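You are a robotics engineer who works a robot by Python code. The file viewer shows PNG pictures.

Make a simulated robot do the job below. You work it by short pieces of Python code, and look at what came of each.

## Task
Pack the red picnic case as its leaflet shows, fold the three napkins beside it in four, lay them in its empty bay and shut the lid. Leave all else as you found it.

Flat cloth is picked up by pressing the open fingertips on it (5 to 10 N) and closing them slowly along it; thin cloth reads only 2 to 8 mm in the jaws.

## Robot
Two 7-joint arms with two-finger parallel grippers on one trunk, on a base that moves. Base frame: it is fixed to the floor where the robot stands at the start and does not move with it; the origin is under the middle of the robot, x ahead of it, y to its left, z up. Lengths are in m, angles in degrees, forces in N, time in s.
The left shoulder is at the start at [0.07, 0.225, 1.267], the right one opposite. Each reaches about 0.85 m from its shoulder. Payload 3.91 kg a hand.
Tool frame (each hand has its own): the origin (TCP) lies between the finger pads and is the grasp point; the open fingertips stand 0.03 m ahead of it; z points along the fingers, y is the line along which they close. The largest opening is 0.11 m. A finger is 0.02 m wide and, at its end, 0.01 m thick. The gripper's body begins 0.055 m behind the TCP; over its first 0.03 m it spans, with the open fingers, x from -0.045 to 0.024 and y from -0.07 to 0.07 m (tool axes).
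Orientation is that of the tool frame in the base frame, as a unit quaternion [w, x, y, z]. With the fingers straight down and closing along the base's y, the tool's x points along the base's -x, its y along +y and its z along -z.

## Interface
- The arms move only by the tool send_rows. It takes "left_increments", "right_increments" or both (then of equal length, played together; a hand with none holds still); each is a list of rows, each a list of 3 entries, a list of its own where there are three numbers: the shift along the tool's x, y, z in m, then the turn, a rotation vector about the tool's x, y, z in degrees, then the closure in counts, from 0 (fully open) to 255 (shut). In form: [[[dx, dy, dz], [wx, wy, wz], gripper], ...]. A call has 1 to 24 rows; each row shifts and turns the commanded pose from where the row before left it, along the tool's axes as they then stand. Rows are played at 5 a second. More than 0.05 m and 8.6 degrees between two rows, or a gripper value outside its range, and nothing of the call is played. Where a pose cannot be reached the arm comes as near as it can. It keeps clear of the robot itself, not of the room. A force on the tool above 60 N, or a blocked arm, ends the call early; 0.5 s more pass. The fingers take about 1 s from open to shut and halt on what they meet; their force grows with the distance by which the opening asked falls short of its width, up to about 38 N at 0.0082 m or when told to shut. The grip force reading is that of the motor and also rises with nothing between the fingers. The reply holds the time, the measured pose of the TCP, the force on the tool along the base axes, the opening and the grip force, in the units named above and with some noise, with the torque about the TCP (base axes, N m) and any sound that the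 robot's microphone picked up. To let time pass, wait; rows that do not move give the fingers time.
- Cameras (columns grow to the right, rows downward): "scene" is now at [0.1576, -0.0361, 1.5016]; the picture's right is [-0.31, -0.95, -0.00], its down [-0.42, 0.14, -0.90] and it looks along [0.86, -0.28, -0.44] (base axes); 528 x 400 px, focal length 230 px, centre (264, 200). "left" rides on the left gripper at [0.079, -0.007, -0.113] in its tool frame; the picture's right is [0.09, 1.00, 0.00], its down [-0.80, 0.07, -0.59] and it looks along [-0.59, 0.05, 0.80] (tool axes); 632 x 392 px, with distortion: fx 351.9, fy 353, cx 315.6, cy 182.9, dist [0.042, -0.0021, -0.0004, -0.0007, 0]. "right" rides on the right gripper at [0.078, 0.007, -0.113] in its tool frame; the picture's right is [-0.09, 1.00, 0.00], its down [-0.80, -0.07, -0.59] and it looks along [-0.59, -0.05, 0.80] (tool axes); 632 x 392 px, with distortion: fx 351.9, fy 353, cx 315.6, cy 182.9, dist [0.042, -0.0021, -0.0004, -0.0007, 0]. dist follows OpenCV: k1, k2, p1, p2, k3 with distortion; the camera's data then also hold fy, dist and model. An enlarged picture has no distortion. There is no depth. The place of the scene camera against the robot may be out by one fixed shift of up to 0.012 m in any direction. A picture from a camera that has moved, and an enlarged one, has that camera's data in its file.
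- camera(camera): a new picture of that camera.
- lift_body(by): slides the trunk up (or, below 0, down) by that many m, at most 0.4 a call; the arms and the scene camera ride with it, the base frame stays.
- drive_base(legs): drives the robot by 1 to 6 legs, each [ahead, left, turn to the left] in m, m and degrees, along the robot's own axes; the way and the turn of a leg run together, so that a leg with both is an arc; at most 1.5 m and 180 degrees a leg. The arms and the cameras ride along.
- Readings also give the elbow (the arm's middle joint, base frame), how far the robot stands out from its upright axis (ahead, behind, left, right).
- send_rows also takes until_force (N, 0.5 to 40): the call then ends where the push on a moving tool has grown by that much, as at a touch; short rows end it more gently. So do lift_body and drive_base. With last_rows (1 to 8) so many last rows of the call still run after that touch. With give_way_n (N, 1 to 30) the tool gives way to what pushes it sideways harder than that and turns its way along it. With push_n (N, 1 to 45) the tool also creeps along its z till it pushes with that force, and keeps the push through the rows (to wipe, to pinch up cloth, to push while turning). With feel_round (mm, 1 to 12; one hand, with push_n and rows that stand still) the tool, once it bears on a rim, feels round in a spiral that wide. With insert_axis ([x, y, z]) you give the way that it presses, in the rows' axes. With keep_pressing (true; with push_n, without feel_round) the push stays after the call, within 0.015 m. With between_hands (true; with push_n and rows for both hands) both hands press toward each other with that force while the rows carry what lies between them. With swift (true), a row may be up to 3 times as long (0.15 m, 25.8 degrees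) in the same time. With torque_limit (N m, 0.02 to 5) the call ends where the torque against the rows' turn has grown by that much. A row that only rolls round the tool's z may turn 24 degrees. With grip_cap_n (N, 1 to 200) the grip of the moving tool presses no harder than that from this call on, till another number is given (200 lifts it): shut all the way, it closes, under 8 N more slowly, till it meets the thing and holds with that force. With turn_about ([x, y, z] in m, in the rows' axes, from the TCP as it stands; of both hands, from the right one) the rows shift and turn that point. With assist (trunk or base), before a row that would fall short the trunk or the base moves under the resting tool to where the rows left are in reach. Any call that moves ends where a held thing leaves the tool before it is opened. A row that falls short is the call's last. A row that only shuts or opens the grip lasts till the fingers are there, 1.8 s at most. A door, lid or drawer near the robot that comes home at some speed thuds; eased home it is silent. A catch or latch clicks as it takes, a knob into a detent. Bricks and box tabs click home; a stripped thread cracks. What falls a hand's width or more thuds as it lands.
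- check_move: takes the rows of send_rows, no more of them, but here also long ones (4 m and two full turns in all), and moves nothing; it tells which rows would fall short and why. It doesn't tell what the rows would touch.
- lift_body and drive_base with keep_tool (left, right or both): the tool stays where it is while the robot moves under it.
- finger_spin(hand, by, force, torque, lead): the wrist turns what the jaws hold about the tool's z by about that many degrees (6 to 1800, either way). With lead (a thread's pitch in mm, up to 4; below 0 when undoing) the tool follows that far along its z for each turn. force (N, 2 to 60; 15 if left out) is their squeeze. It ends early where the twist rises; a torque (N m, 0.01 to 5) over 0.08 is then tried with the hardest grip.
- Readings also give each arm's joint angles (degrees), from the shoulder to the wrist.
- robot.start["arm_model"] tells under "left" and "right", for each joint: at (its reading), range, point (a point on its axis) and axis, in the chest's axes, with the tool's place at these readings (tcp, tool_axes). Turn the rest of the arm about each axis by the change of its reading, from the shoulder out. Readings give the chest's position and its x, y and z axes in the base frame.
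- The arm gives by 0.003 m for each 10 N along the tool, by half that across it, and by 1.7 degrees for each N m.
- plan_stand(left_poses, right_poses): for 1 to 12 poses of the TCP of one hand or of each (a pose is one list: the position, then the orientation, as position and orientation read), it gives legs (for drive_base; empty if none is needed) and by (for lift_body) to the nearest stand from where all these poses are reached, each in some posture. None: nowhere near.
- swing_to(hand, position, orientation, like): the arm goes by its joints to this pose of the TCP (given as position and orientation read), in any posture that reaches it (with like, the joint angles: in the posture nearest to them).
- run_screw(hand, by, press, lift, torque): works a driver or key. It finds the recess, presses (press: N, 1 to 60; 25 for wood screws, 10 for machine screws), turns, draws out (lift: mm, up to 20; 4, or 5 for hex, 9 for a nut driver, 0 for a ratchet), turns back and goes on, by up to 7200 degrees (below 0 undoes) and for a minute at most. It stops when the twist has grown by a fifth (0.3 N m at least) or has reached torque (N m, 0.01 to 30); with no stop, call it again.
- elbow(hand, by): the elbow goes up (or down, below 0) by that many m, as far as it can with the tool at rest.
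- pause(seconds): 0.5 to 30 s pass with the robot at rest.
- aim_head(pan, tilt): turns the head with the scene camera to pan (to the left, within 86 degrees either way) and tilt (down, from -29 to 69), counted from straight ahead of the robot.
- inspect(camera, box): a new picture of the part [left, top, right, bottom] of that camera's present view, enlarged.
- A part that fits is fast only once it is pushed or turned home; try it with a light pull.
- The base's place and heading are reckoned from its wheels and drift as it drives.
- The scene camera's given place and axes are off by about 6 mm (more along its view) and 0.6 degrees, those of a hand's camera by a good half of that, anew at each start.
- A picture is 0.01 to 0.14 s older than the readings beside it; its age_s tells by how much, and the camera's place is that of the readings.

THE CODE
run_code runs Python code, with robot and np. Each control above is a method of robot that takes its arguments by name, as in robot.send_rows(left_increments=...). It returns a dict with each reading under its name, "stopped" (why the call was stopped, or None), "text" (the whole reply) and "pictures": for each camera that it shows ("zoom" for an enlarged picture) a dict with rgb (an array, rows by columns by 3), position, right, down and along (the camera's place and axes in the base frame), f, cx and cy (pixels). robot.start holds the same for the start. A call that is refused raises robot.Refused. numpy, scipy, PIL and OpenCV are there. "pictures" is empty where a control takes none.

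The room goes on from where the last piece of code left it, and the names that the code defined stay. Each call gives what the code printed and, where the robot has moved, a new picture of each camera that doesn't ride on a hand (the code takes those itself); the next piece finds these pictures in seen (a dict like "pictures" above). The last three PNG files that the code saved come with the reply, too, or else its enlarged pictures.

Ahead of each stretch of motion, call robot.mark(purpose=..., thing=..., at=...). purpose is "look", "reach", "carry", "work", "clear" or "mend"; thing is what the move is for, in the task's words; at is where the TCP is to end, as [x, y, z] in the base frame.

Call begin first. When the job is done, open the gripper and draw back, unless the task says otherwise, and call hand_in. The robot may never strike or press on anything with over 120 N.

Request:
begin()

```text
The code runs in /workdir/runs/start0.
time_s: 0.0
left_position: [0.5123, -0.0119, 1.2798]
left_orientation: [0.0, 0.001, 1.0, 0.001]
left_ft_force: [0.0, 0.0, 0.0]
left_ft_torque: [0.0, 0.0, 0.0]
left_grip_width: 0.11
left_grip_force: 0.1
left_joint angles: [146.3, -9.4, -132.9, 65.3, -73.4, 70.7, 152.4]
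left_elbow: [0.244, 0.162, 1.503]
right_position: [0.3486, -0.376, 1.1855]
right_orientation: [0.0, 0.0, 1.0, 0.0]
right_ft_force: [0.0, 0.0, 0.0]
right_ft_torque: [0.0, 0.0, 0.0]
right_grip_width: 0.11
right_grip_force: 0.1
right_joint angles: [10.2, 134.0, 2.5, 123.3, -73.9, 43.1, 126.7]
right_elbow: [0.053, -0.44, 1.476]
trunk travel left (down, up): [-0.762, 0.178]
robot x, y, heading: [0.001, 0.0006, 0.1]
stands out: [0.56, 0.26, 0.29, 0.52]
chest position: [0.0041, -0.0024, 1.2665]
chest axes: [[1.0, 0.0, -0.0032], [0.0, 1.0, 0.0019], [0.0032, -0.0019, 1.0]]
head pan, tilt: [-17.9, 25.7]
at 0 s; pictures: scene
```

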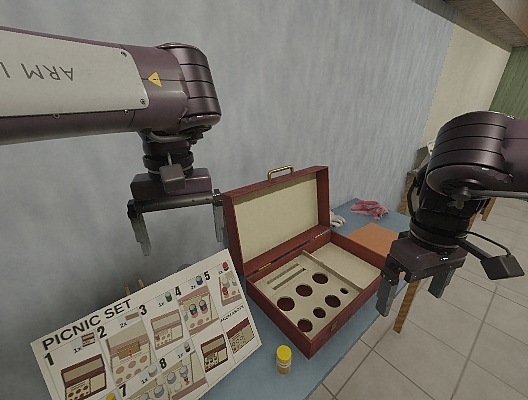

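```python
from PIL import Image
import json
def save(p,name,scale=1):
    im=Image.fromarray(p['rgb'])
    if scale!=1: im=im.resize((int(im.width*scale),int(im.height*scale)),Image.LANCZOS)
    im.save(name)
print({k:(v if k not in('pictures','text') else None) for k,v in robot.start.items()})
r=robot.camera(camera='left'); save(r['pictures']['left'],'l.png',1.5)
print({k:v for k,v in r['pictures']['left'].items() if k!='rgb'})
r=robot.camera(camera='right'); save(r['pictures']['right'],'r.png',1.5)
r=robot.inspect(camera='scene',box=[20,240,270,400]); save(r['pictures']['zoom'],'z.png')
print({k:v for k,v in r['pictures']['zoom'].items() if k!='rgb'}, r['pictures']['zoom']['rgb'].shape)
```

```text
{'stopped': None, 'text': None, 'time_s': 0.0, 'left_position': [0.5123, -0.0119, 1.2798], 'left_orientation': [0.0, 0.001, 1.0, 0.001], 'left_ft_force': [0.0, 0.0, 0.0], 'left_ft_torque': [0.0, 0.0, 0.0], 'left_grip_width': 0.11, 'left_grip_force': 0.1, 'left_joint angles': [146.3, -9.4, -132.9, 65.3, -73.4, 70.7, 152.4], 'left_elbow': [0.244, 0.162, 1.503], 'right_position': [0.3486, -0.376, 1.1855], 'right_orientation': [0.0, 0.0, 1.0, 0.0], 'right_ft_force': [0.0, 0.0, 0.0], 'right_ft_torque': [0.0, 0.0, 0.0], 'right_grip_width': 0.11, 'right_grip_force': 0.1, 'right_joint angles': [10.2, 134.0, 2.5, 123.3, -73.9, 43.1, 126.7], 'right_elbow': [0.053, -0.44, 1.476], 'trunk travel left (down, up)': [-0.762, 0.178], 'robot x, y, heading': [0.001, 0.0006, 0.1], 'stands out': [0.56, 0.26, 0.29, 0.52], 'chest position': [0.0041, -0.0024, 1.2665], 'chest axes': [[1.0, 0.0, -0.0032], [0.0, 1.0, 0.0019], [0.0032, -0.0019, 1.0]], 'head pan, tilt': [-17.9, 25.7], 'pictures': None, 'arm_model': {'left': {'at': [146.28, -9.4, -132.87, 65.33, -73.4, 70.71, 152.4], 'range': [[-66.0, 170.0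], [-23.0, 147.0], [-147.0, 147.0], [2.0, 144.0], [-84.0, 84.0], [-115.0, 115.0], [-172.0, 172.0]], 'point': [[0.0659, 0.1574, 0.0001], [0.0659, 0.2274, 0.0], [0.115, 0.2129, 0.074], [0.2394, 0.1644, 0.2373], [0.4397, -0.0392, 0.2312], [0.5027, -0.0066, 0.2068], [0.5031, -0.0067, 0.1518]], 'axis': [[0.0, -1.0, 0.0019], [-0.8336, 0.0011, 0.5524], [-0.545, 0.1618, -0.8227], [0.6723, 0.6706, -0.3135], [-0.2862, -0.1551, -0.9455], [-0.4621, 0.8868, -0.0056], [-0.0071, 0.0027, 1.0]], 'slides': [False, False, False, False, False, False, False], 'tcp': [0.504, -0.0071, 0.0168], 'tool_axes': [[-1.0, 0.0013, -0.0071], [0.0014, 1.0, -0.0026], [0.0071, -0.0027, -1.0]]}, 'right': {'at': [10.18, 133.98, 2.51, 123.29, -73.86, 43.07, 126.66], 'range': [[-66.0, 170.0], [-23.0, 147.0], [-147.0, 147.0], [2.0, 144.0], [-84.0, 84.0], [-115.0, 115.0], [-172.0, 172.0]], 'point': [[0.0659, -0.1526, 0.0007], [0.0659, -0.2226, 0.0008], [0.0547, -0.2872, 0.0624], [0.048, -0.4375, 0.2104], [0.3089, -0.3294, 0.1672], [0.3398, -0.3707, 0.1128], [0.3401, -0.371, 0.0578]], 'axis': [[0.0, -1.0, 0.0019], [-0.9837, -0.0003, -0.1799], [-0.1249, -0.7183, 0.6844], [-0.1724, 0.695, 0.698], [0.4319, -0.5835, 0.6877], [0.8024, 0.5967, 0.0023], [0.0058, -0.0039, -1.0]], 'slides': [False, False, False, False, False, False, False], 'tcp': [0.3409, -0.3715, -0.0772], 'tool_axes': [[-1.0, 0.0004, -0.0058], [0.0004, 1.0, -0.0039], [0.0058, -0.0039, -1.0]]}}}
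{'position': array([ 0.4332, -0.019 ,  1.3929]), 'right': array([-8.550e-02,  9.963e-01,  4.000e-04]), 'down': array([0.801 , 0.0685, 0.5947]), 'along': array([ 0.5925,  0.0512, -0.804 ]), 'f': 351.9, 'cx': 315.6, 'cy': 182.9, 'fy': 353.0, 'dist': array([ 0.042 , -0.0021, -0.0004, -0.0007,  0.    ]), 'model': 'radial', 'age_s': 0.032}
{'position': array([ 0.1576, -0.0361,  1.5016]), 'right': array([-3.079e-01, -9.514e-01, -8.000e-04]), 'down': array([-0.4162,  0.1355, -0.8991]), 'along': array([ 0.8556, -0.2765, -0.4377]), 'f': 485.5, 'cx': 515.3, 'cy': -22.4, 'age_s': 0.038} (400, 528, 3)
at 0 s; pictures: l.png, r.png, z.png
```

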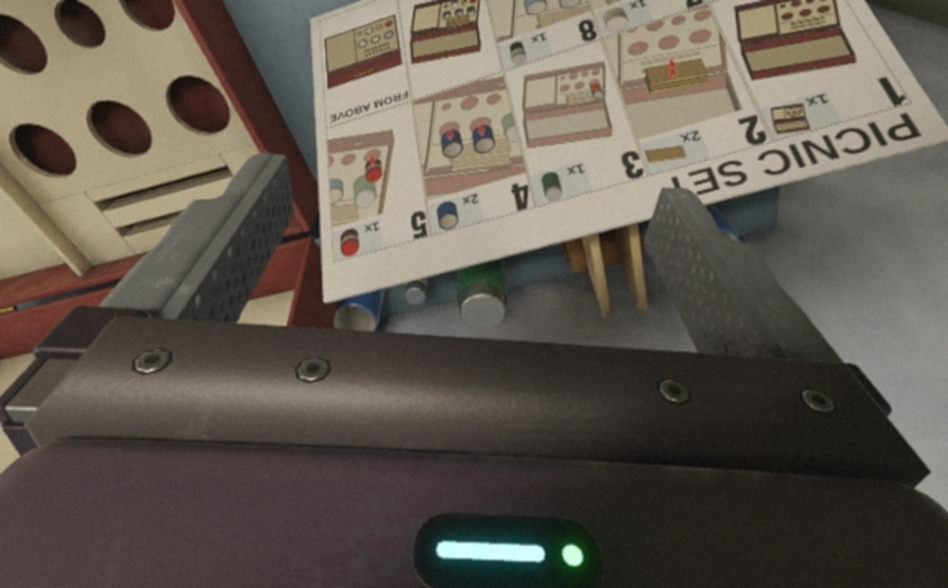

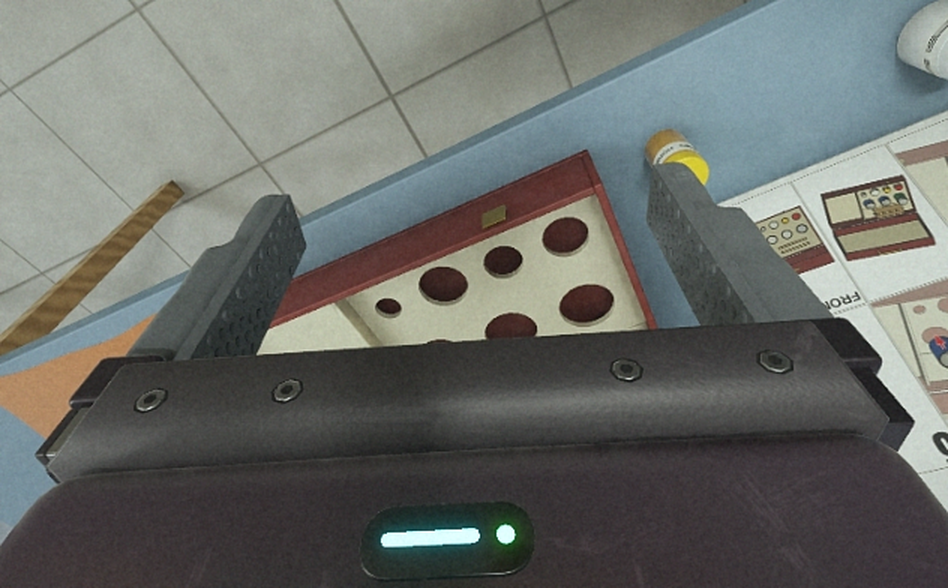

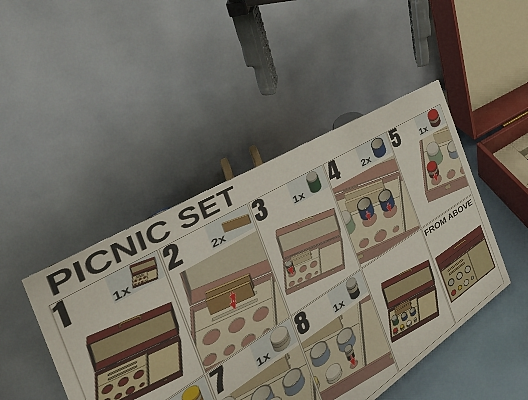

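```python
robot.mark(purpose='look',thing='leaflet and table',at=[0.5123,-0.0119,1.2798])
r=robot.aim_head(pan=8,tilt=52)
print(r['text'])
p=robot.camera(camera='scene')['pictures']['scene']; save(p,'s.png',2)
print({k:v for k,v in p.items() if k!='rgb'})
P={'s1':p}
```

```text
time_s: 1.3
left_position: [0.5124, -0.0119, 1.2795]
left_orientation: [0.0, 0.001, 1.0, 0.001]
left_ft_force: [0.5, 0.3, 0.5]
left_ft_torque: [0.03, 0.11, 0.0]
left_grip_width: 0.11
left_grip_force: 0.0
left_joint angles: [146.2, -9.5, -133.0, 65.3, -73.4, 70.8, 152.3]
left_elbow: [0.244, 0.161, 1.503]
right_position: [0.3486, -0.3759, 1.1856]
right_orientation: [-0.001, 0.0, 1.0, 0.001]
right_ft_force: [1.1, -0.2, -0.2]
right_ft_torque: [0.02, 0.16, 0.01]
right_grip_width: 0.11
right_grip_force: 0.0
right_joint angles: [10.1, 134.0, 2.5, 123.2, -73.9, 43.2, 126.6]
right_elbow: [0.053, -0.44, 1.476]
trunk travel left (down, up): [-0.762, 0.178]
robot x, y, heading: [0.001, 0.0006, 0.1]
stands out: [0.56, 0.26, 0.29, 0.52]
chest position: [0.0041, -0.0024, 1.2665]
chest axes: [[1.0, 0.0, -0.0032], [0.0, 1.0, 0.0019], [0.0032, -0.0019, 1.0]]
head pan, tilt: [8.0, 51.9]
{'position': array([0.1401, 0.0092, 1.4567]), 'right': array([ 0.1395, -0.9902, -0.0024]), 'down': array([-0.7812, -0.1086, -0.6147]), 'along': array([ 0.6084,  0.0876, -0.7888]), 'f': 229.9, 'cx': 264.0, 'cy': 200.0, 'age_s': 0.046}
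at 1 s; pictures: scene, s.png
```

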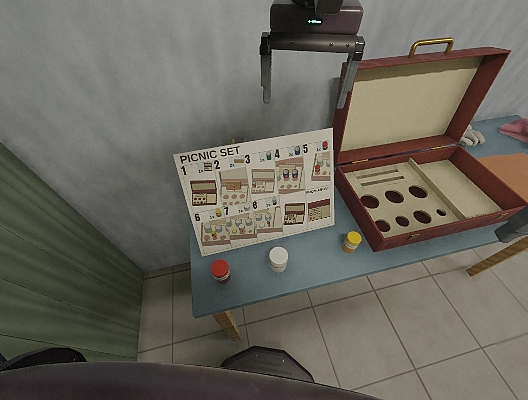

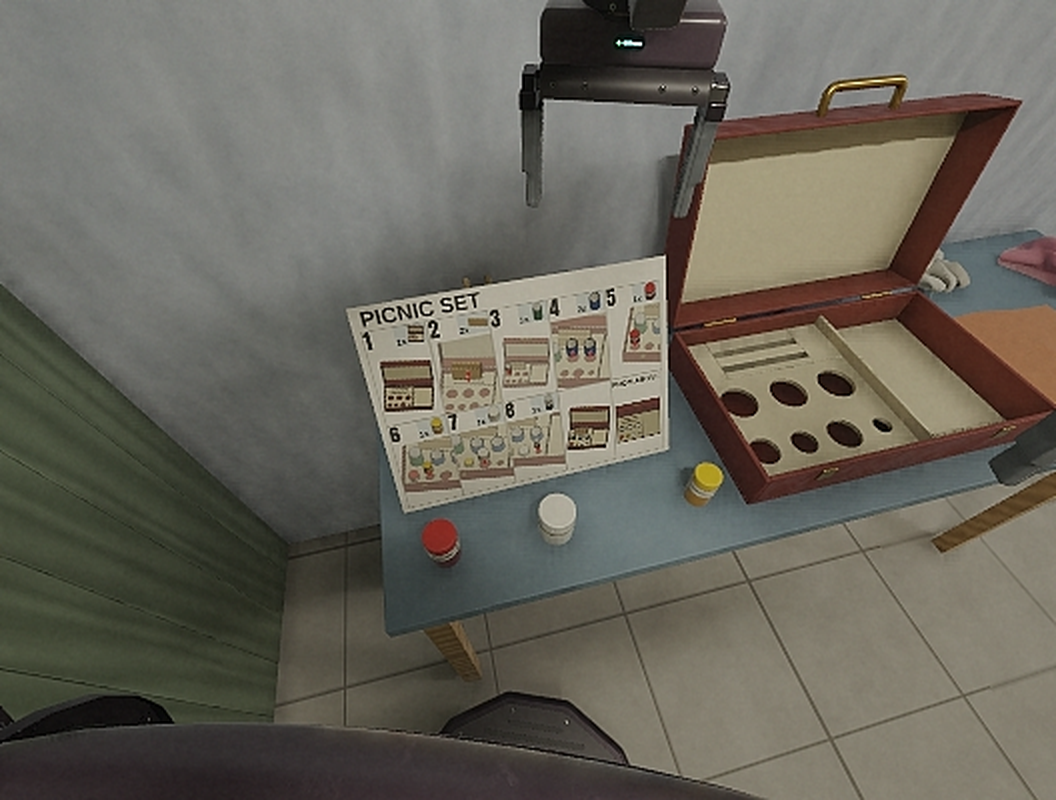

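```python
def zoom(cam,box,name,scale=2):
    p=robot.inspect(camera=cam,box=box)['pictures']['zoom']; save(p,name,scale); return p
a=zoom('scene',[170,135,260,203],'z1.png')
a=zoom('scene',[250,125,340,193],'z2.png')
a=zoom('scene',[190,192,280,260],'z3.png')
```

```text
at 1 s; pictures: z1.png, z2.png, z3.png
```

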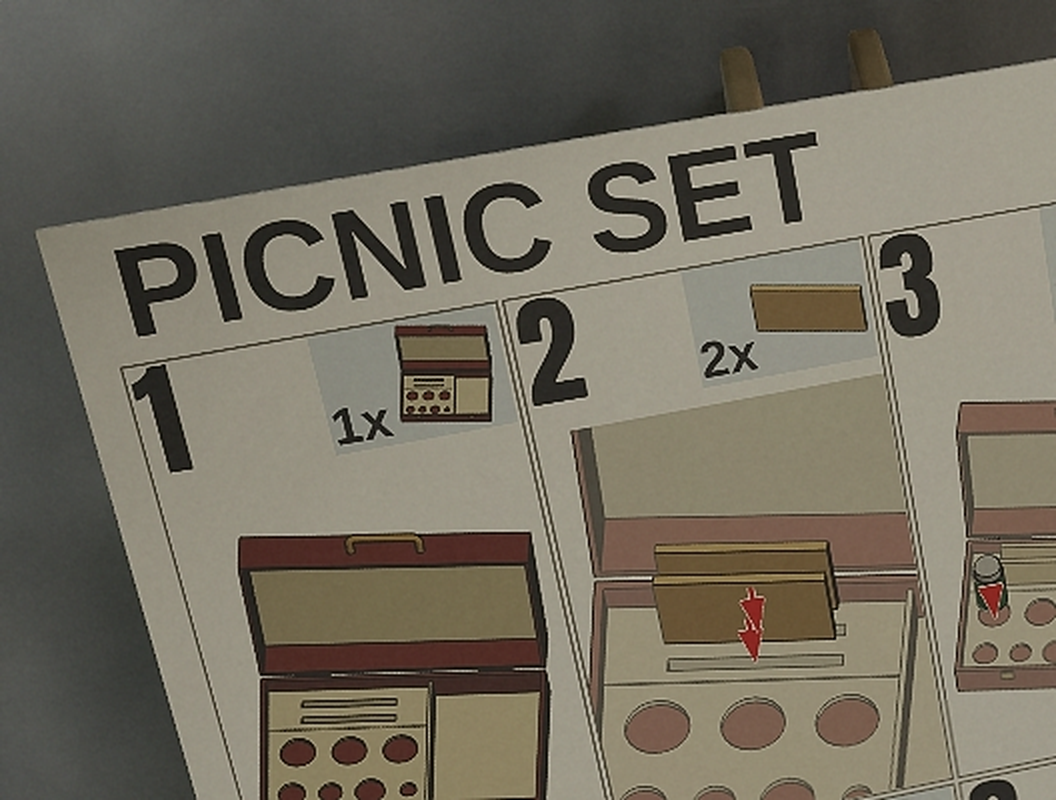

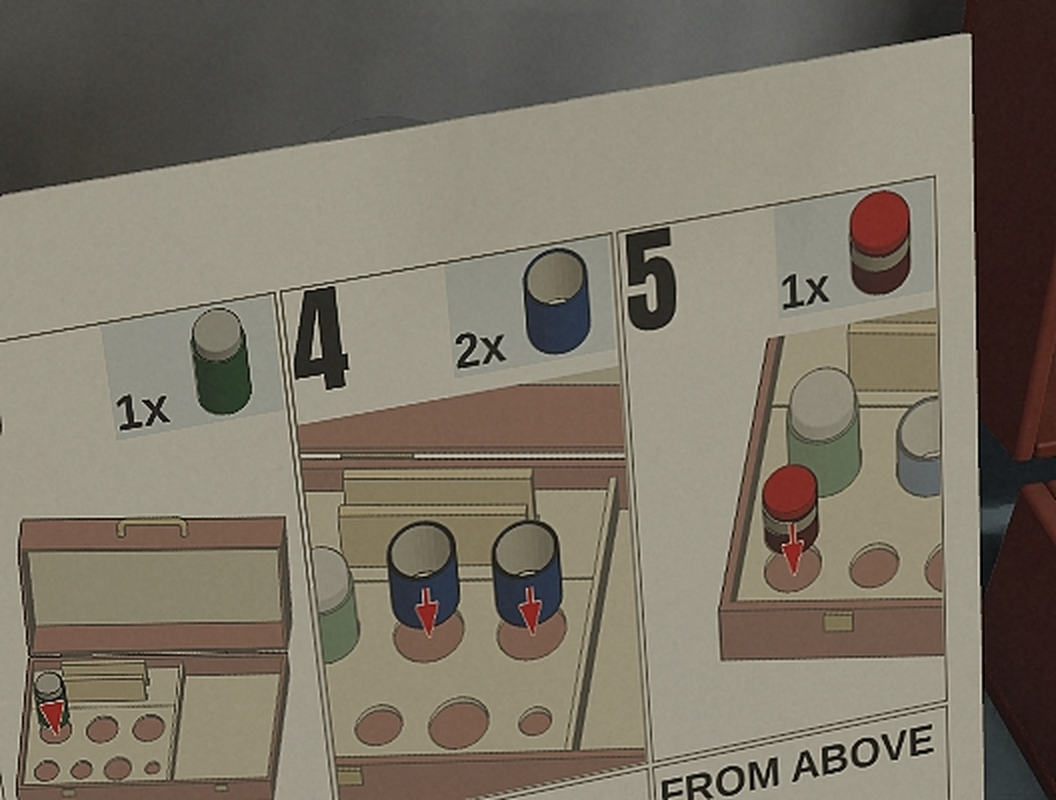

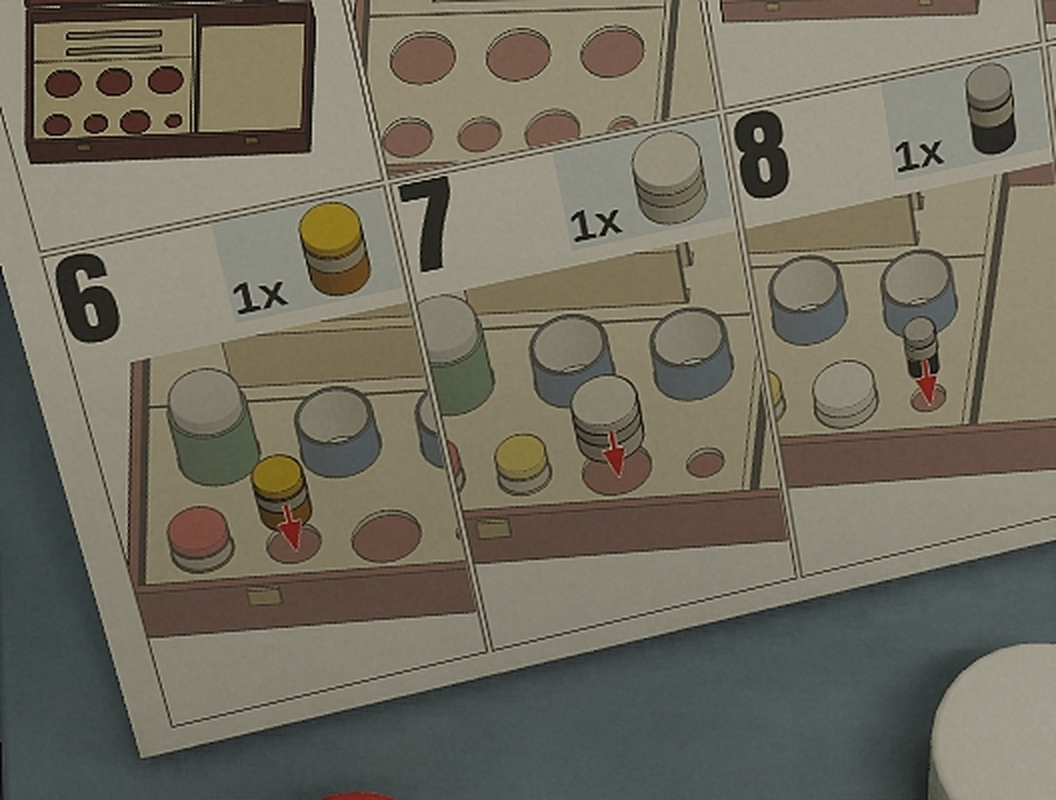

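```python
a=zoom('scene',[250,180,338,246],'z1.png')
a=zoom('scene',[280,185,338,229],'z2.png')
a=zoom('left',[200,0,632,230],'z3.png')
```

```text
at 1 s; pictures: z1.png, z2.png, z3.png
```

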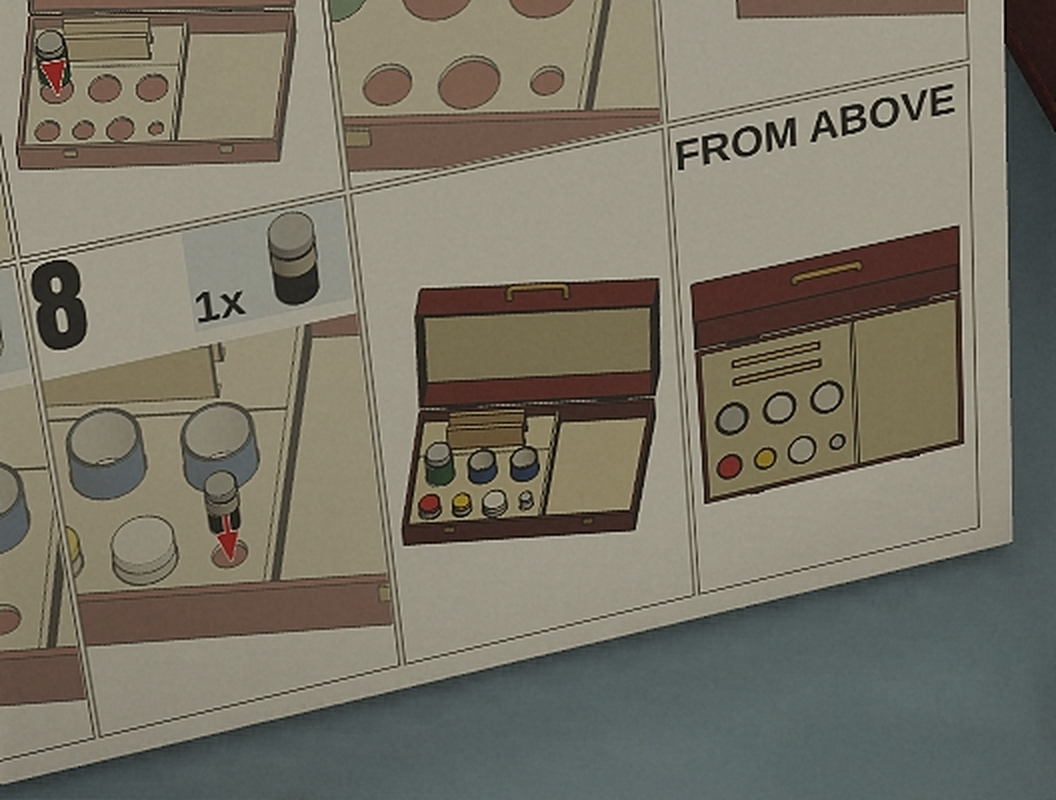

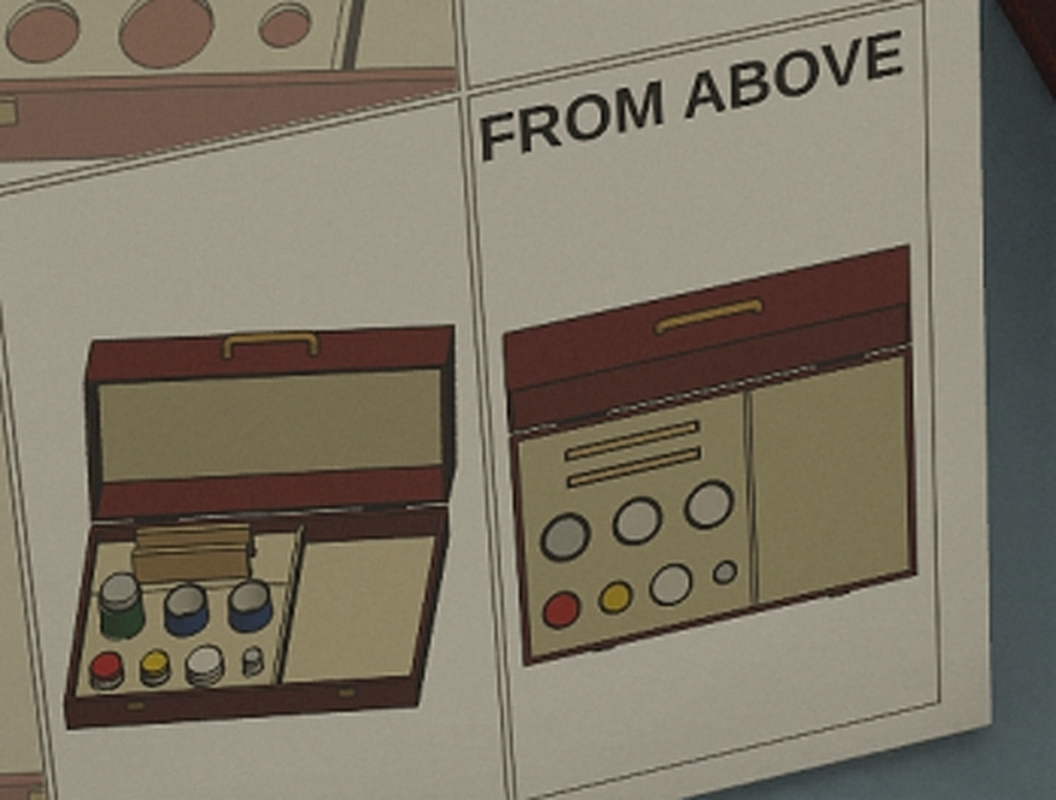

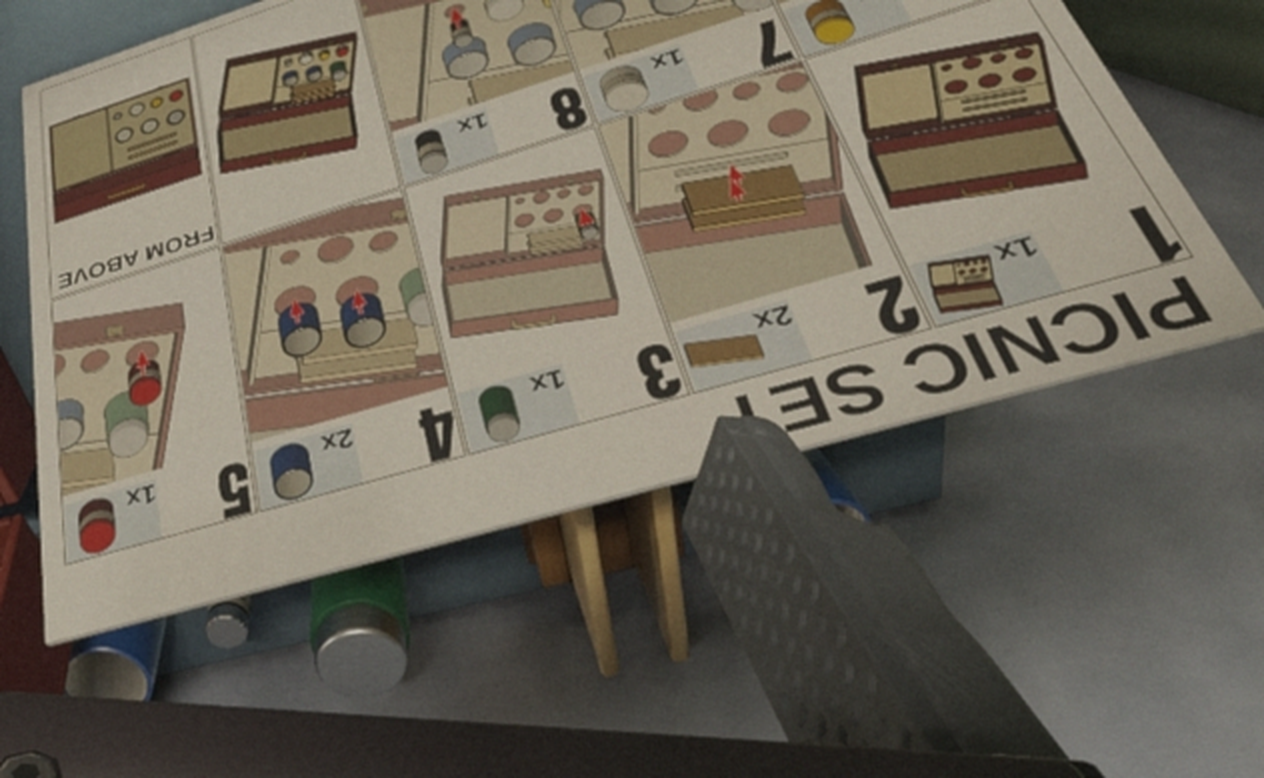

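```python
import cv2
from scipy.spatial.transform import Rotation as Rot
def ray(p,u,v):
    fy=p.get('fy',p['f'])
    if p.get('dist') is not None and np.any(np.array(p['dist'])!=0):
        K=np.array([[p['f'],0,p['cx']],[0,fy,p['cy']],[0,0,1.]])
        x,y=cv2.undistortPoints(np.array([[[u,v]]],float),K,np.array(p['dist'],float))[0,0]
    else: x,y=(u-p['cx'])/p['f'],(v-p['cy'])/fy
    d=np.array(p['along'])+x*np.array(p['right'])+y*np.array(p['down'])
    return np.array(p['position'],float),d/np.linalg.norm(d)
def atz(p,u,v,z):
    o,d=ray(p,u,v); return o+d*(z-o[2])/d[2]
def proj(p,X):
    X=np.atleast_2d(np.array(X,float))-np.array(p['position'])
    c=np.stack([X@np.array(p['right']),X@np.array(p['down']),X@np.array(p['along'])],1)
    x,y=c[:,0]/c[:,2],c[:,1]/c[:,2]
    if p.get('dist') is not None:
        k1,k2,p1,p2,k3=p['dist']; r2=x*x+y*y; g=1+k1*r2+k2*r2*r2+k3*r2**3
        x,y=x*g+2*p1*x*y+p2*(r2+2*x*x), y*g+p1*(r2+2*y*y)+2*p2*x*y
    return np.stack([p['f']*x+p['cx'],p.get('fy',p['f'])*y+p['cy']],1)
def tri(*obs):
    A=np.zeros((3,3));b=np.zeros(3);rs=[]
    for p,u,v in obs:
        o,d=ray(p,u,v);M=np.eye(3)-np.outer(d,d);A+=M;b+=M@o;rs.append((o,M))
    X=np.linalg.solve(A,b)
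    return X,[round(float(np.linalg.norm(M@(X-o))),4) for o,M in rs]
np.set_printoptions(precision=4,suppress=True)
P['s0']=robot.start['pictures']['scene']
P['l0']=robot.camera(camera='left')['pictures']['left']
P['r0']=robot.camera(camera='right')['pictures']['right']
P['z1']=zoom('scene',[325,135,485,256],'z1.png')
P['z2']=zoom('right',[220,60,480,240],'z2.png')
P['z3']=zoom('left',[0,0,280,230],'z3.png')
for k in ['z1','z2','z3']: print(P[k]['rgb'].shape,P[k]['f'],P[k]['cx'],P[k]['cy'])
```

```text
(400, 528, 3) 758.6 -201.3 214.8
(389, 632, 3) 766.9 241.9 265.4
(389, 632, 3) 603.4 576.0 308.9
at 1 s; pictures: z1.png, z2.png, z3.png
```

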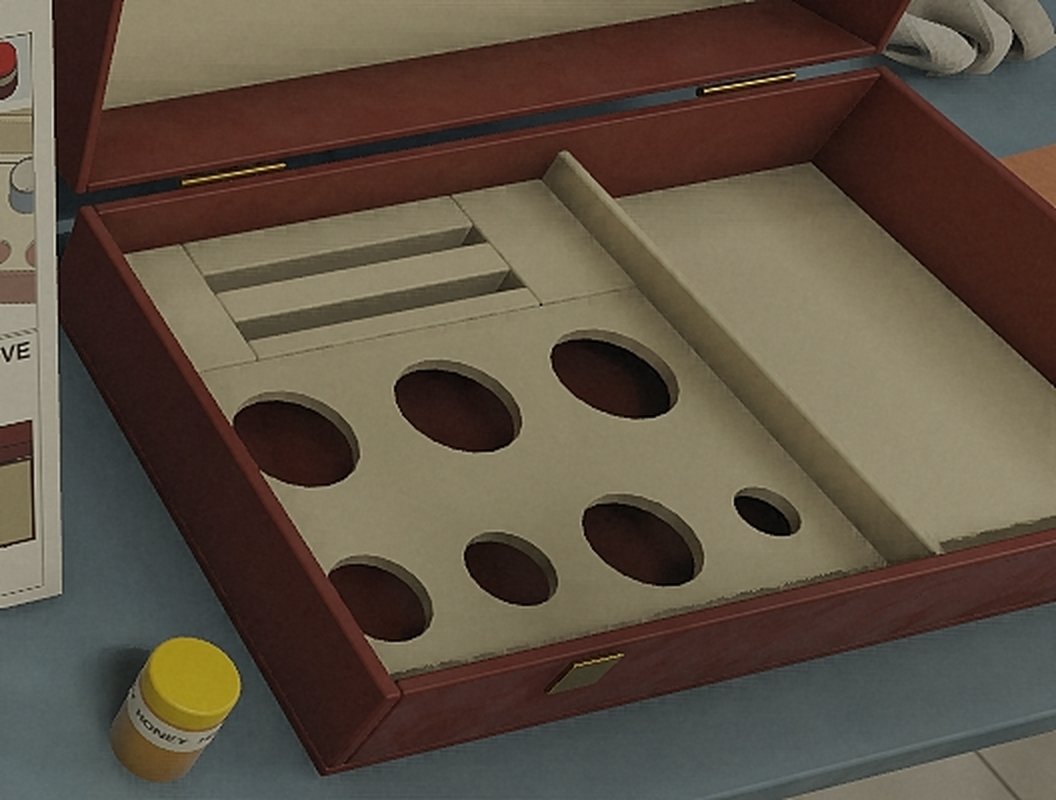

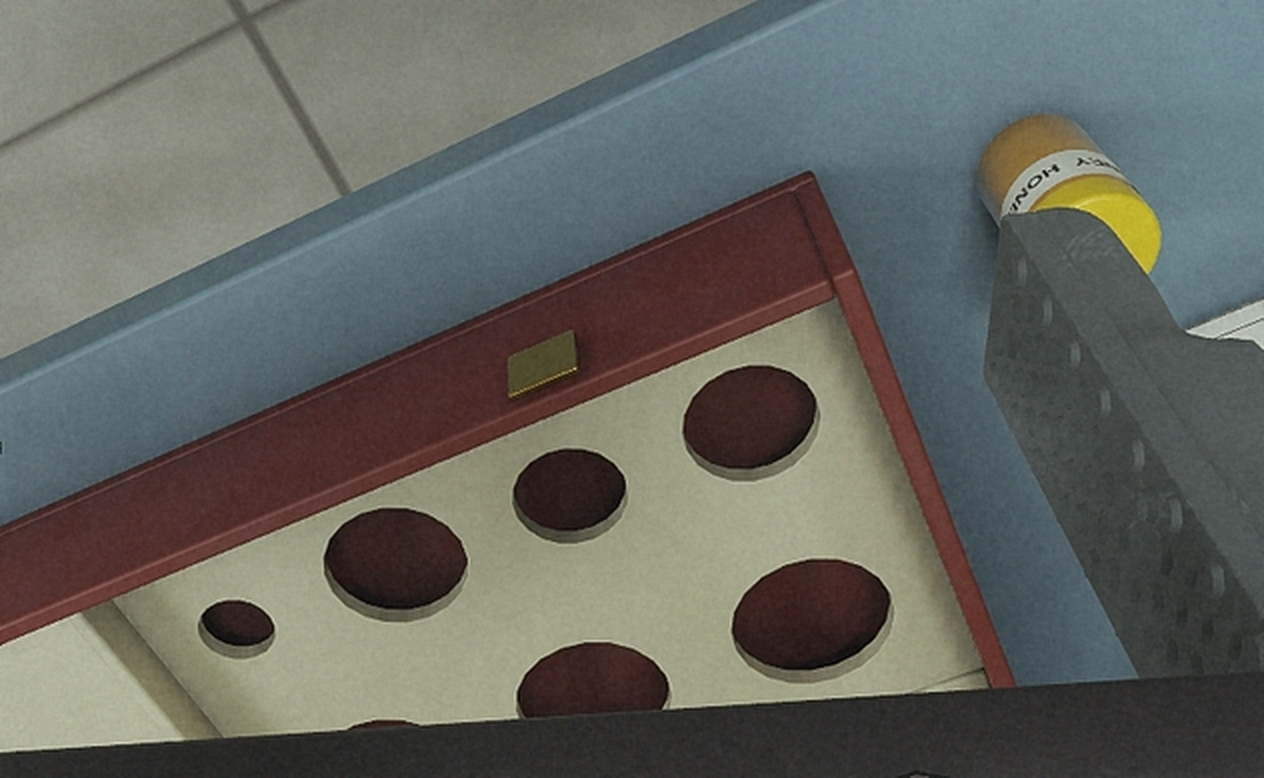

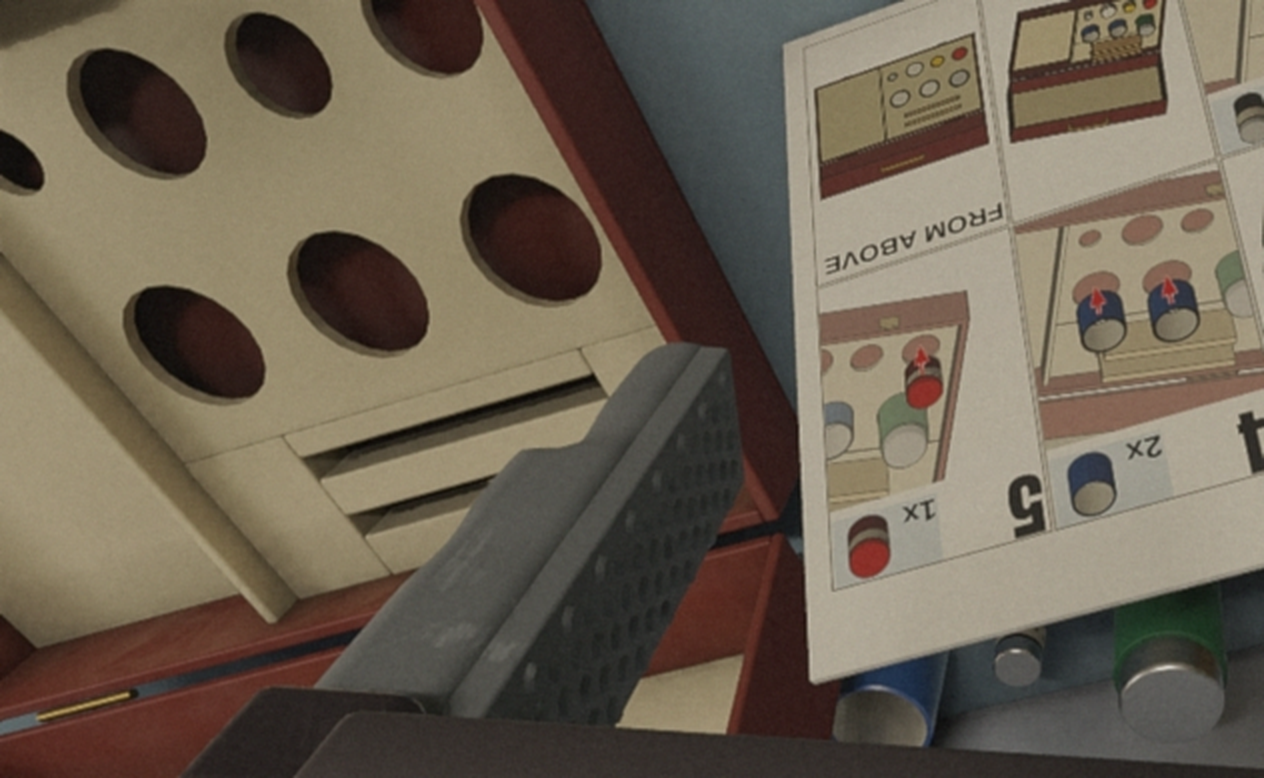

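```python
def T(*o): 
    X,e=tri(*[(P[k],u/2,v/2) for k,u,v in o]); return X,e
print('A1',T(('z1',295,439),('z2',813,620),('z3',531,240)))
print('A1',T(('z2',813,620),('z3',531,240)))
print('A2',T(('z1',458,406),('z3',358,293)))
print('A3',T(('z1',615,374),('z3',194,345)))
print('B1',T(('z1',378,599),('z2',751,423)))
print('B2',T(('z1',511,568),('z2',570,495),('z3',279,64)))
print('B3',T(('z1',643,540),('z2',396,564),('z3',137,113)))
print('B3',T(('z2',396,564),('z3',137,113)))
print('B4',T(('z1',767,512),('z2',237,629)))
print('corner bot',T(('z1',324,774),('z2',812,171)))
print('corner top',T(('z1',389,700),('z2',856,270)))
print('leaflet BR',T(('z1',62,596),('z3',783,44)))
print('slot corner',T(('z1',542,305),('z3',284,435)))
print('slot corner2',T(('z1',258,360),('z3',581,348)))
print('div',T(('z1',565,151),('z3',272,622)))
print('leaflet TR',tri((P['s1'],666/2,256/2),(P['l0'],325/1.5,302/1.5)))
print('leaflet TL',tri((P['s1'],346/2,308/2),(P['s0'],30.5,343)))
```

```text
A1 (array([ 0.6455, -0.2766,  0.8558]), [0.0065, 0.0039, 0.0051])
A1 (array([ 0.6418, -0.2792,  0.8612]), [0.0024, 0.0024])
A2 (array([ 0.6636, -0.3474,  0.8753]), [0.0041, 0.0041])
A3 (array([ 0.6936, -0.4272,  0.8779]), [0.0039, 0.0039])
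B1 (array([ 0.5661, -0.3016,  0.8424]), [0.0015, 0.0015])
B2 (array([ 0.5788, -0.3638,  0.8581]), [0.0057, 0.004, 0.0045])
B3 (array([ 0.6026, -0.428 ,  0.86  ]), [0.0058, 0.0038, 0.0042])
B3 (array([ 0.5998, -0.4294,  0.8641]), [0.0023, 0.0023])
B4 (array([ 0.6429, -0.4989,  0.8432]), [0.0011, 0.0011])
corner bot (array([ 0.4885, -0.2775,  0.809 ]), [0.0013, 0.0013])
corner top (array([ 0.4879, -0.2771,  0.8828]), [0.0018, 0.0018])
leaflet BR (array([ 0.5562, -0.1626,  0.8271]), [0.0045, 0.0045])
slot corner (array([ 0.7373, -0.4024,  0.8777]), [0.0038, 0.0038])
slot corner2 (array([ 0.684 , -0.2559,  0.8711]), [0.0044, 0.0044])
div (array([ 0.8291, -0.4229,  0.9048]), [0.0042, 0.0042])
leaflet TR (array([ 0.6872, -0.1018,  1.0927]), [0.0038, 0.0038])
leaflet TL (array([0.5509, 0.2991, 1.0713]), [0.0006, 0.0006])
at 1 s; pictures: none, as the robot has not moved
```

```python
robot.mark(purpose='look',thing='napkins',at=[0.3486,-0.376,1.1855])
r=robot.aim_head(pan=-48,tilt=38)
p=robot.camera(camera='scene')['pictures']['scene']; save(p,'s.png',2)
P['s2']=p
```

```text
at 3 s; pictures: scene, s.png
```

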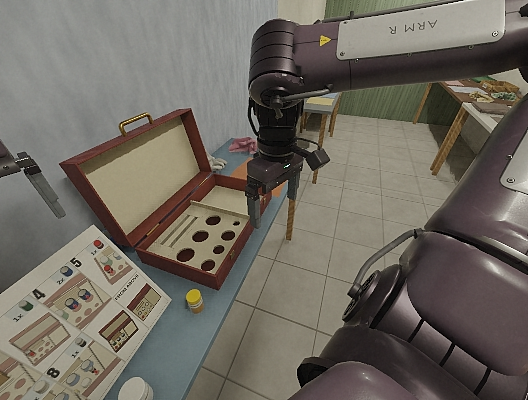

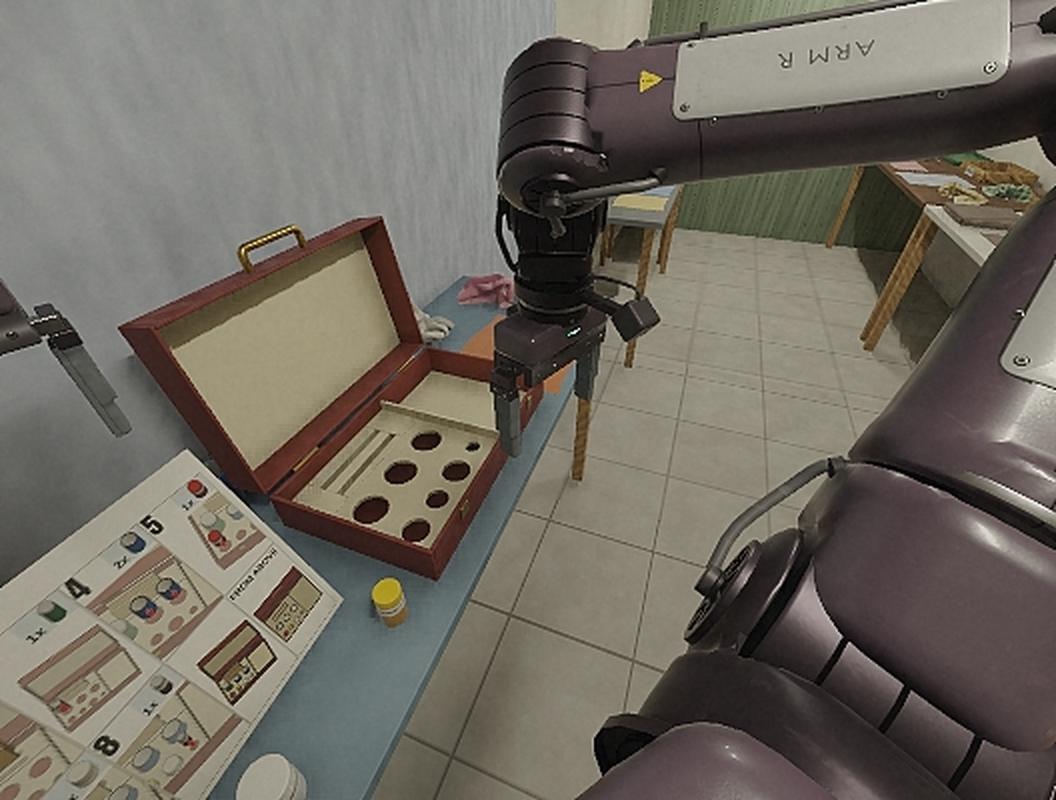

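```python
P['z4']=zoom('scene',[280,70,368,137],'z1.png')
P['z5']=zoom('scene',[200,125,310,208],'z2.png')
P['z6']=zoom('scene',[410,60,528,150],'z3.png')
```

```text
at 3 s; pictures: z1.png, z2.png, z3.png
```

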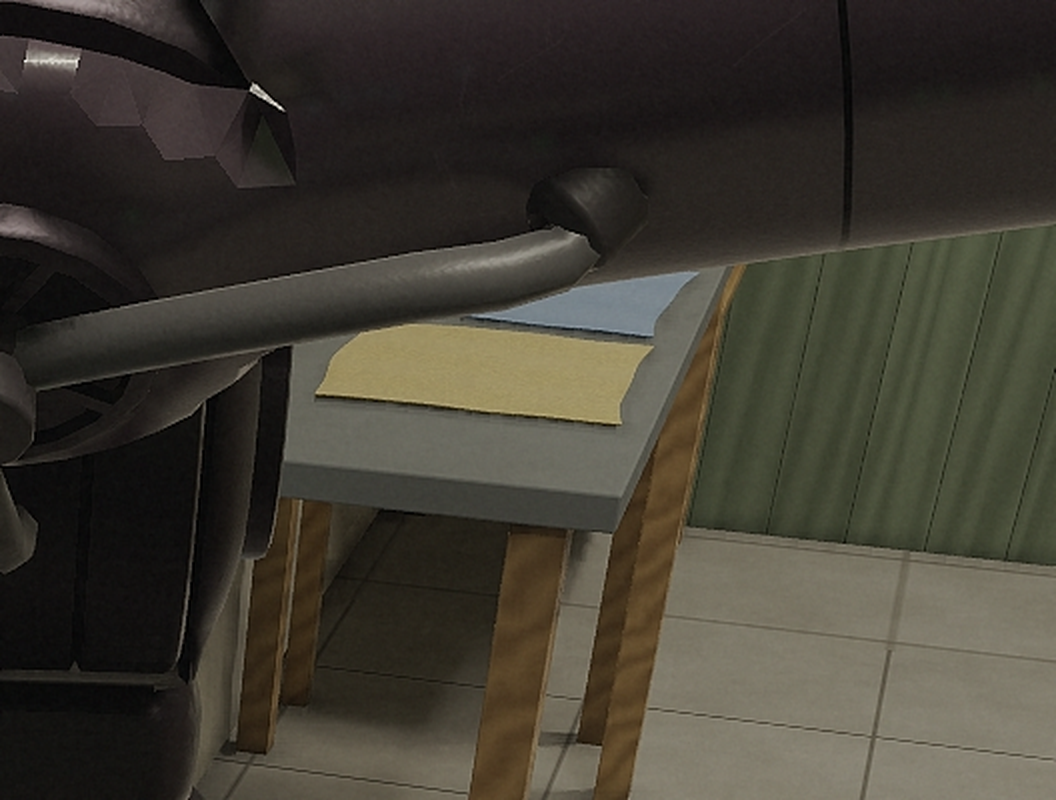

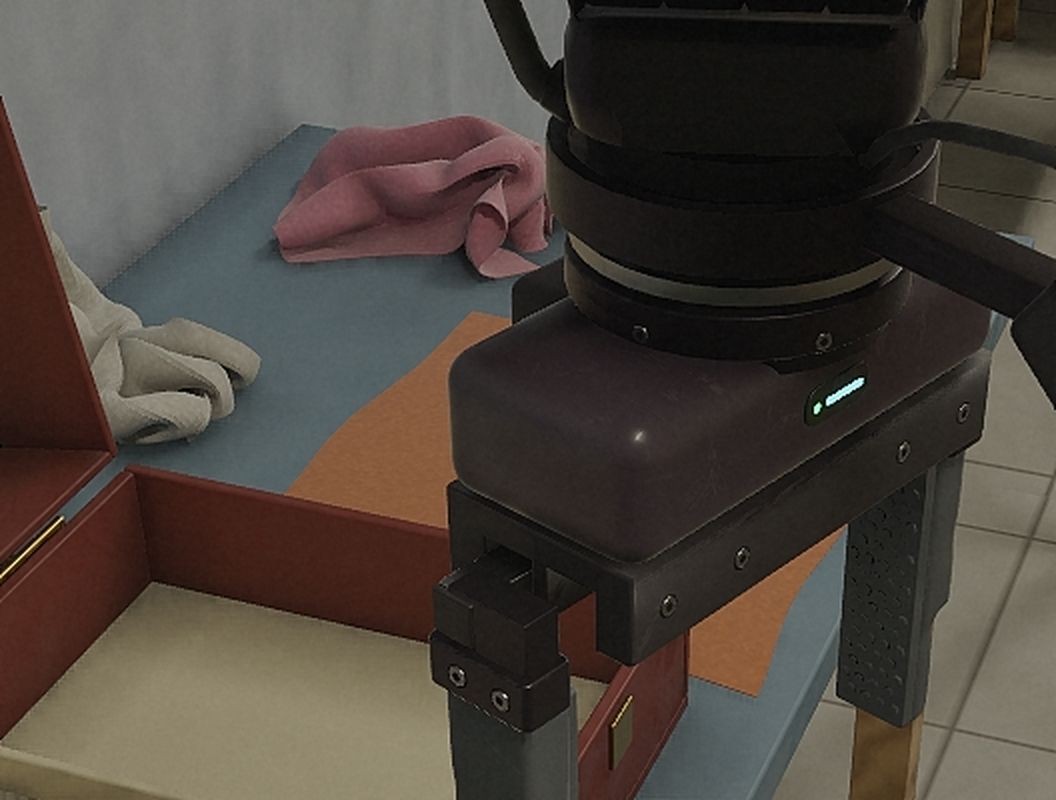

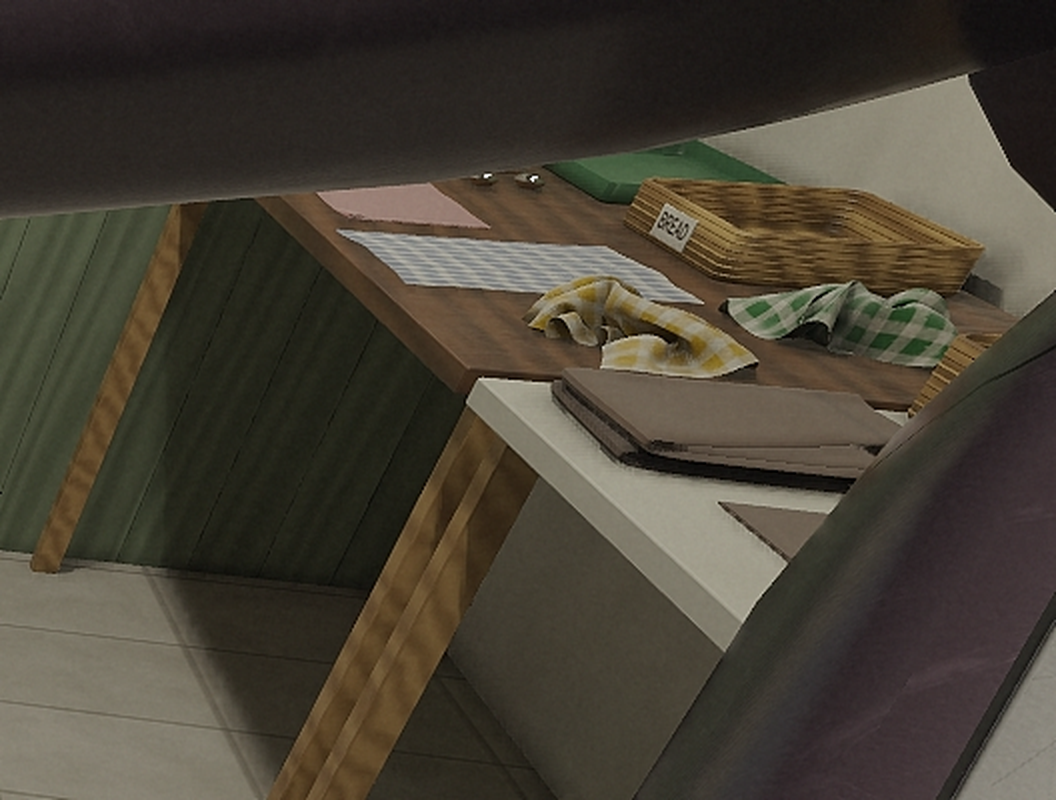

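```python
zt=0.81
def A(k,u,v,z=None): return atz(P[k],u/2,v/2,zt if z is None else z)
pts={'tab FL':A('s1',388,632),'tab F2':A('s1',1000,470),'tab BL?':A('s1',380,455),
'tab BR':A('z5',302,125),'tab FR':A('z5',1033,240),'tabF3':A('z5',735,795),'tabB2':A('z5',100,292),
'orange BR':A('z5',472,313),'orange FL':A('z5',758,696),'pinkL':A('z5',283,262),'pinkF':A('z5',490,278),'white':A('z5',258,385),
'caseFL':A('z1',324,774),'caseFR':A('z5',688,700),'caseBL':A('z1',62,322),
'leafBL':A('s1',404,512,0.82),'leafBR':A('s1',668,450,0.82),
'red':A('s1',440,535,0.87),'white jar':A('s1',557,510,0.87),'honey':A('s1',707,475,0.87)}
for k,v in pts.items(): print(k,v)
d=pts['tabF3']-pts['tab FL']; print(np.degrees(np.arctan2(d[1],d[0]))+90)
d=pts['caseFR']-pts['caseFL']; print(np.degrees(np.arctan2(d[1],d[0]))+90, np.linalg.norm(d))
th=np.radians(20); e1=np.array([np.cos(th),np.sin(th),0]); e2=np.array([-np.sin(th),np.cos(th),0])
for k,v in pts.items(): print(k,round(v@e1,3),round(v@e2,3))
print('floor wall',A('s1',290,545,0),A('s1',378,525,0),A('s1',275,720,0), A('s1',465,680,0))
```

```text
tab FL [0.2412 0.2061 0.81  ]
tab F2 [ 0.6025 -0.6818  0.81  ]
tab BL? [0.4929 0.3044 0.81  ]
tab BR [ 1.3391 -1.086   0.81  ]
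tab FR [ 0.8288 -1.2896  0.81  ]
tabF3 [ 0.6085 -0.7052  0.81  ]
tabB2 [ 1.2366 -0.82    0.81  ]
orange BR [ 1.0371 -0.9614  0.81  ]
orange FL [ 0.6485 -0.7717  0.81  ]
pinkL [ 1.1807 -0.928   0.81  ]
pinkF [ 1.0625 -1.0037  0.81  ]
white [ 1.0684 -0.8091  0.81  ]
caseFL [ 0.4865 -0.2769  0.81  ]
caseFR [ 0.6722 -0.7459  0.81  ]
caseBL [ 0.7526 -0.1711  0.81  ]
leafBL [0.3984 0.232  0.82  ]
leafBR [ 0.5609 -0.1586  0.82  ]
red [0.3535 0.1577 0.87  ]
white jar [0.4098 0.0087 0.87  ]
honey [ 0.493  -0.1988  0.87  ]
21.950095877627206
21.59974794927814 0.5044243379685314
tab FL 0.297 0.111
tab F2 0.333 -0.847
tab BL? 0.567 0.117
tab BR 0.887 -1.479
tab FR 0.338 -1.495
tabF3 0.331 -0.871
tabB2 0.882 -1.194
orange BR 0.646 -1.258
orange FL 0.345 -0.947
pinkL 0.792 -1.276
pinkF 0.655 -1.307
white 0.727 -1.126
caseFL 0.362 -0.427
caseFR 0.377 -0.931
caseBL 0.649 -0.418
leafBL 0.454 0.082
leafBR 0.473 -0.341
red 0.386 0.027
white jar 0.388 -0.132
honey 0.395 -0.355
floor wall [0.5703 0.8492 0.    ] [0.6747 0.5904 0.    ] [0.1257 0.6767 0.    ] [0.2824 0.2061 0.    ]
at 3 s; pictures: none, as the robot has not moved
```

```python
P['z7']=zoom('left',[200,120,400,244],'z1.png')
P['z8']=zoom('left',[360,100,560,224],'z2.png')
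P['z9']=zoom('scene',[60,200,180,291],'z3.png')
```

```text
at 3 s; pictures: z1.png, z2.png, z3.png
```

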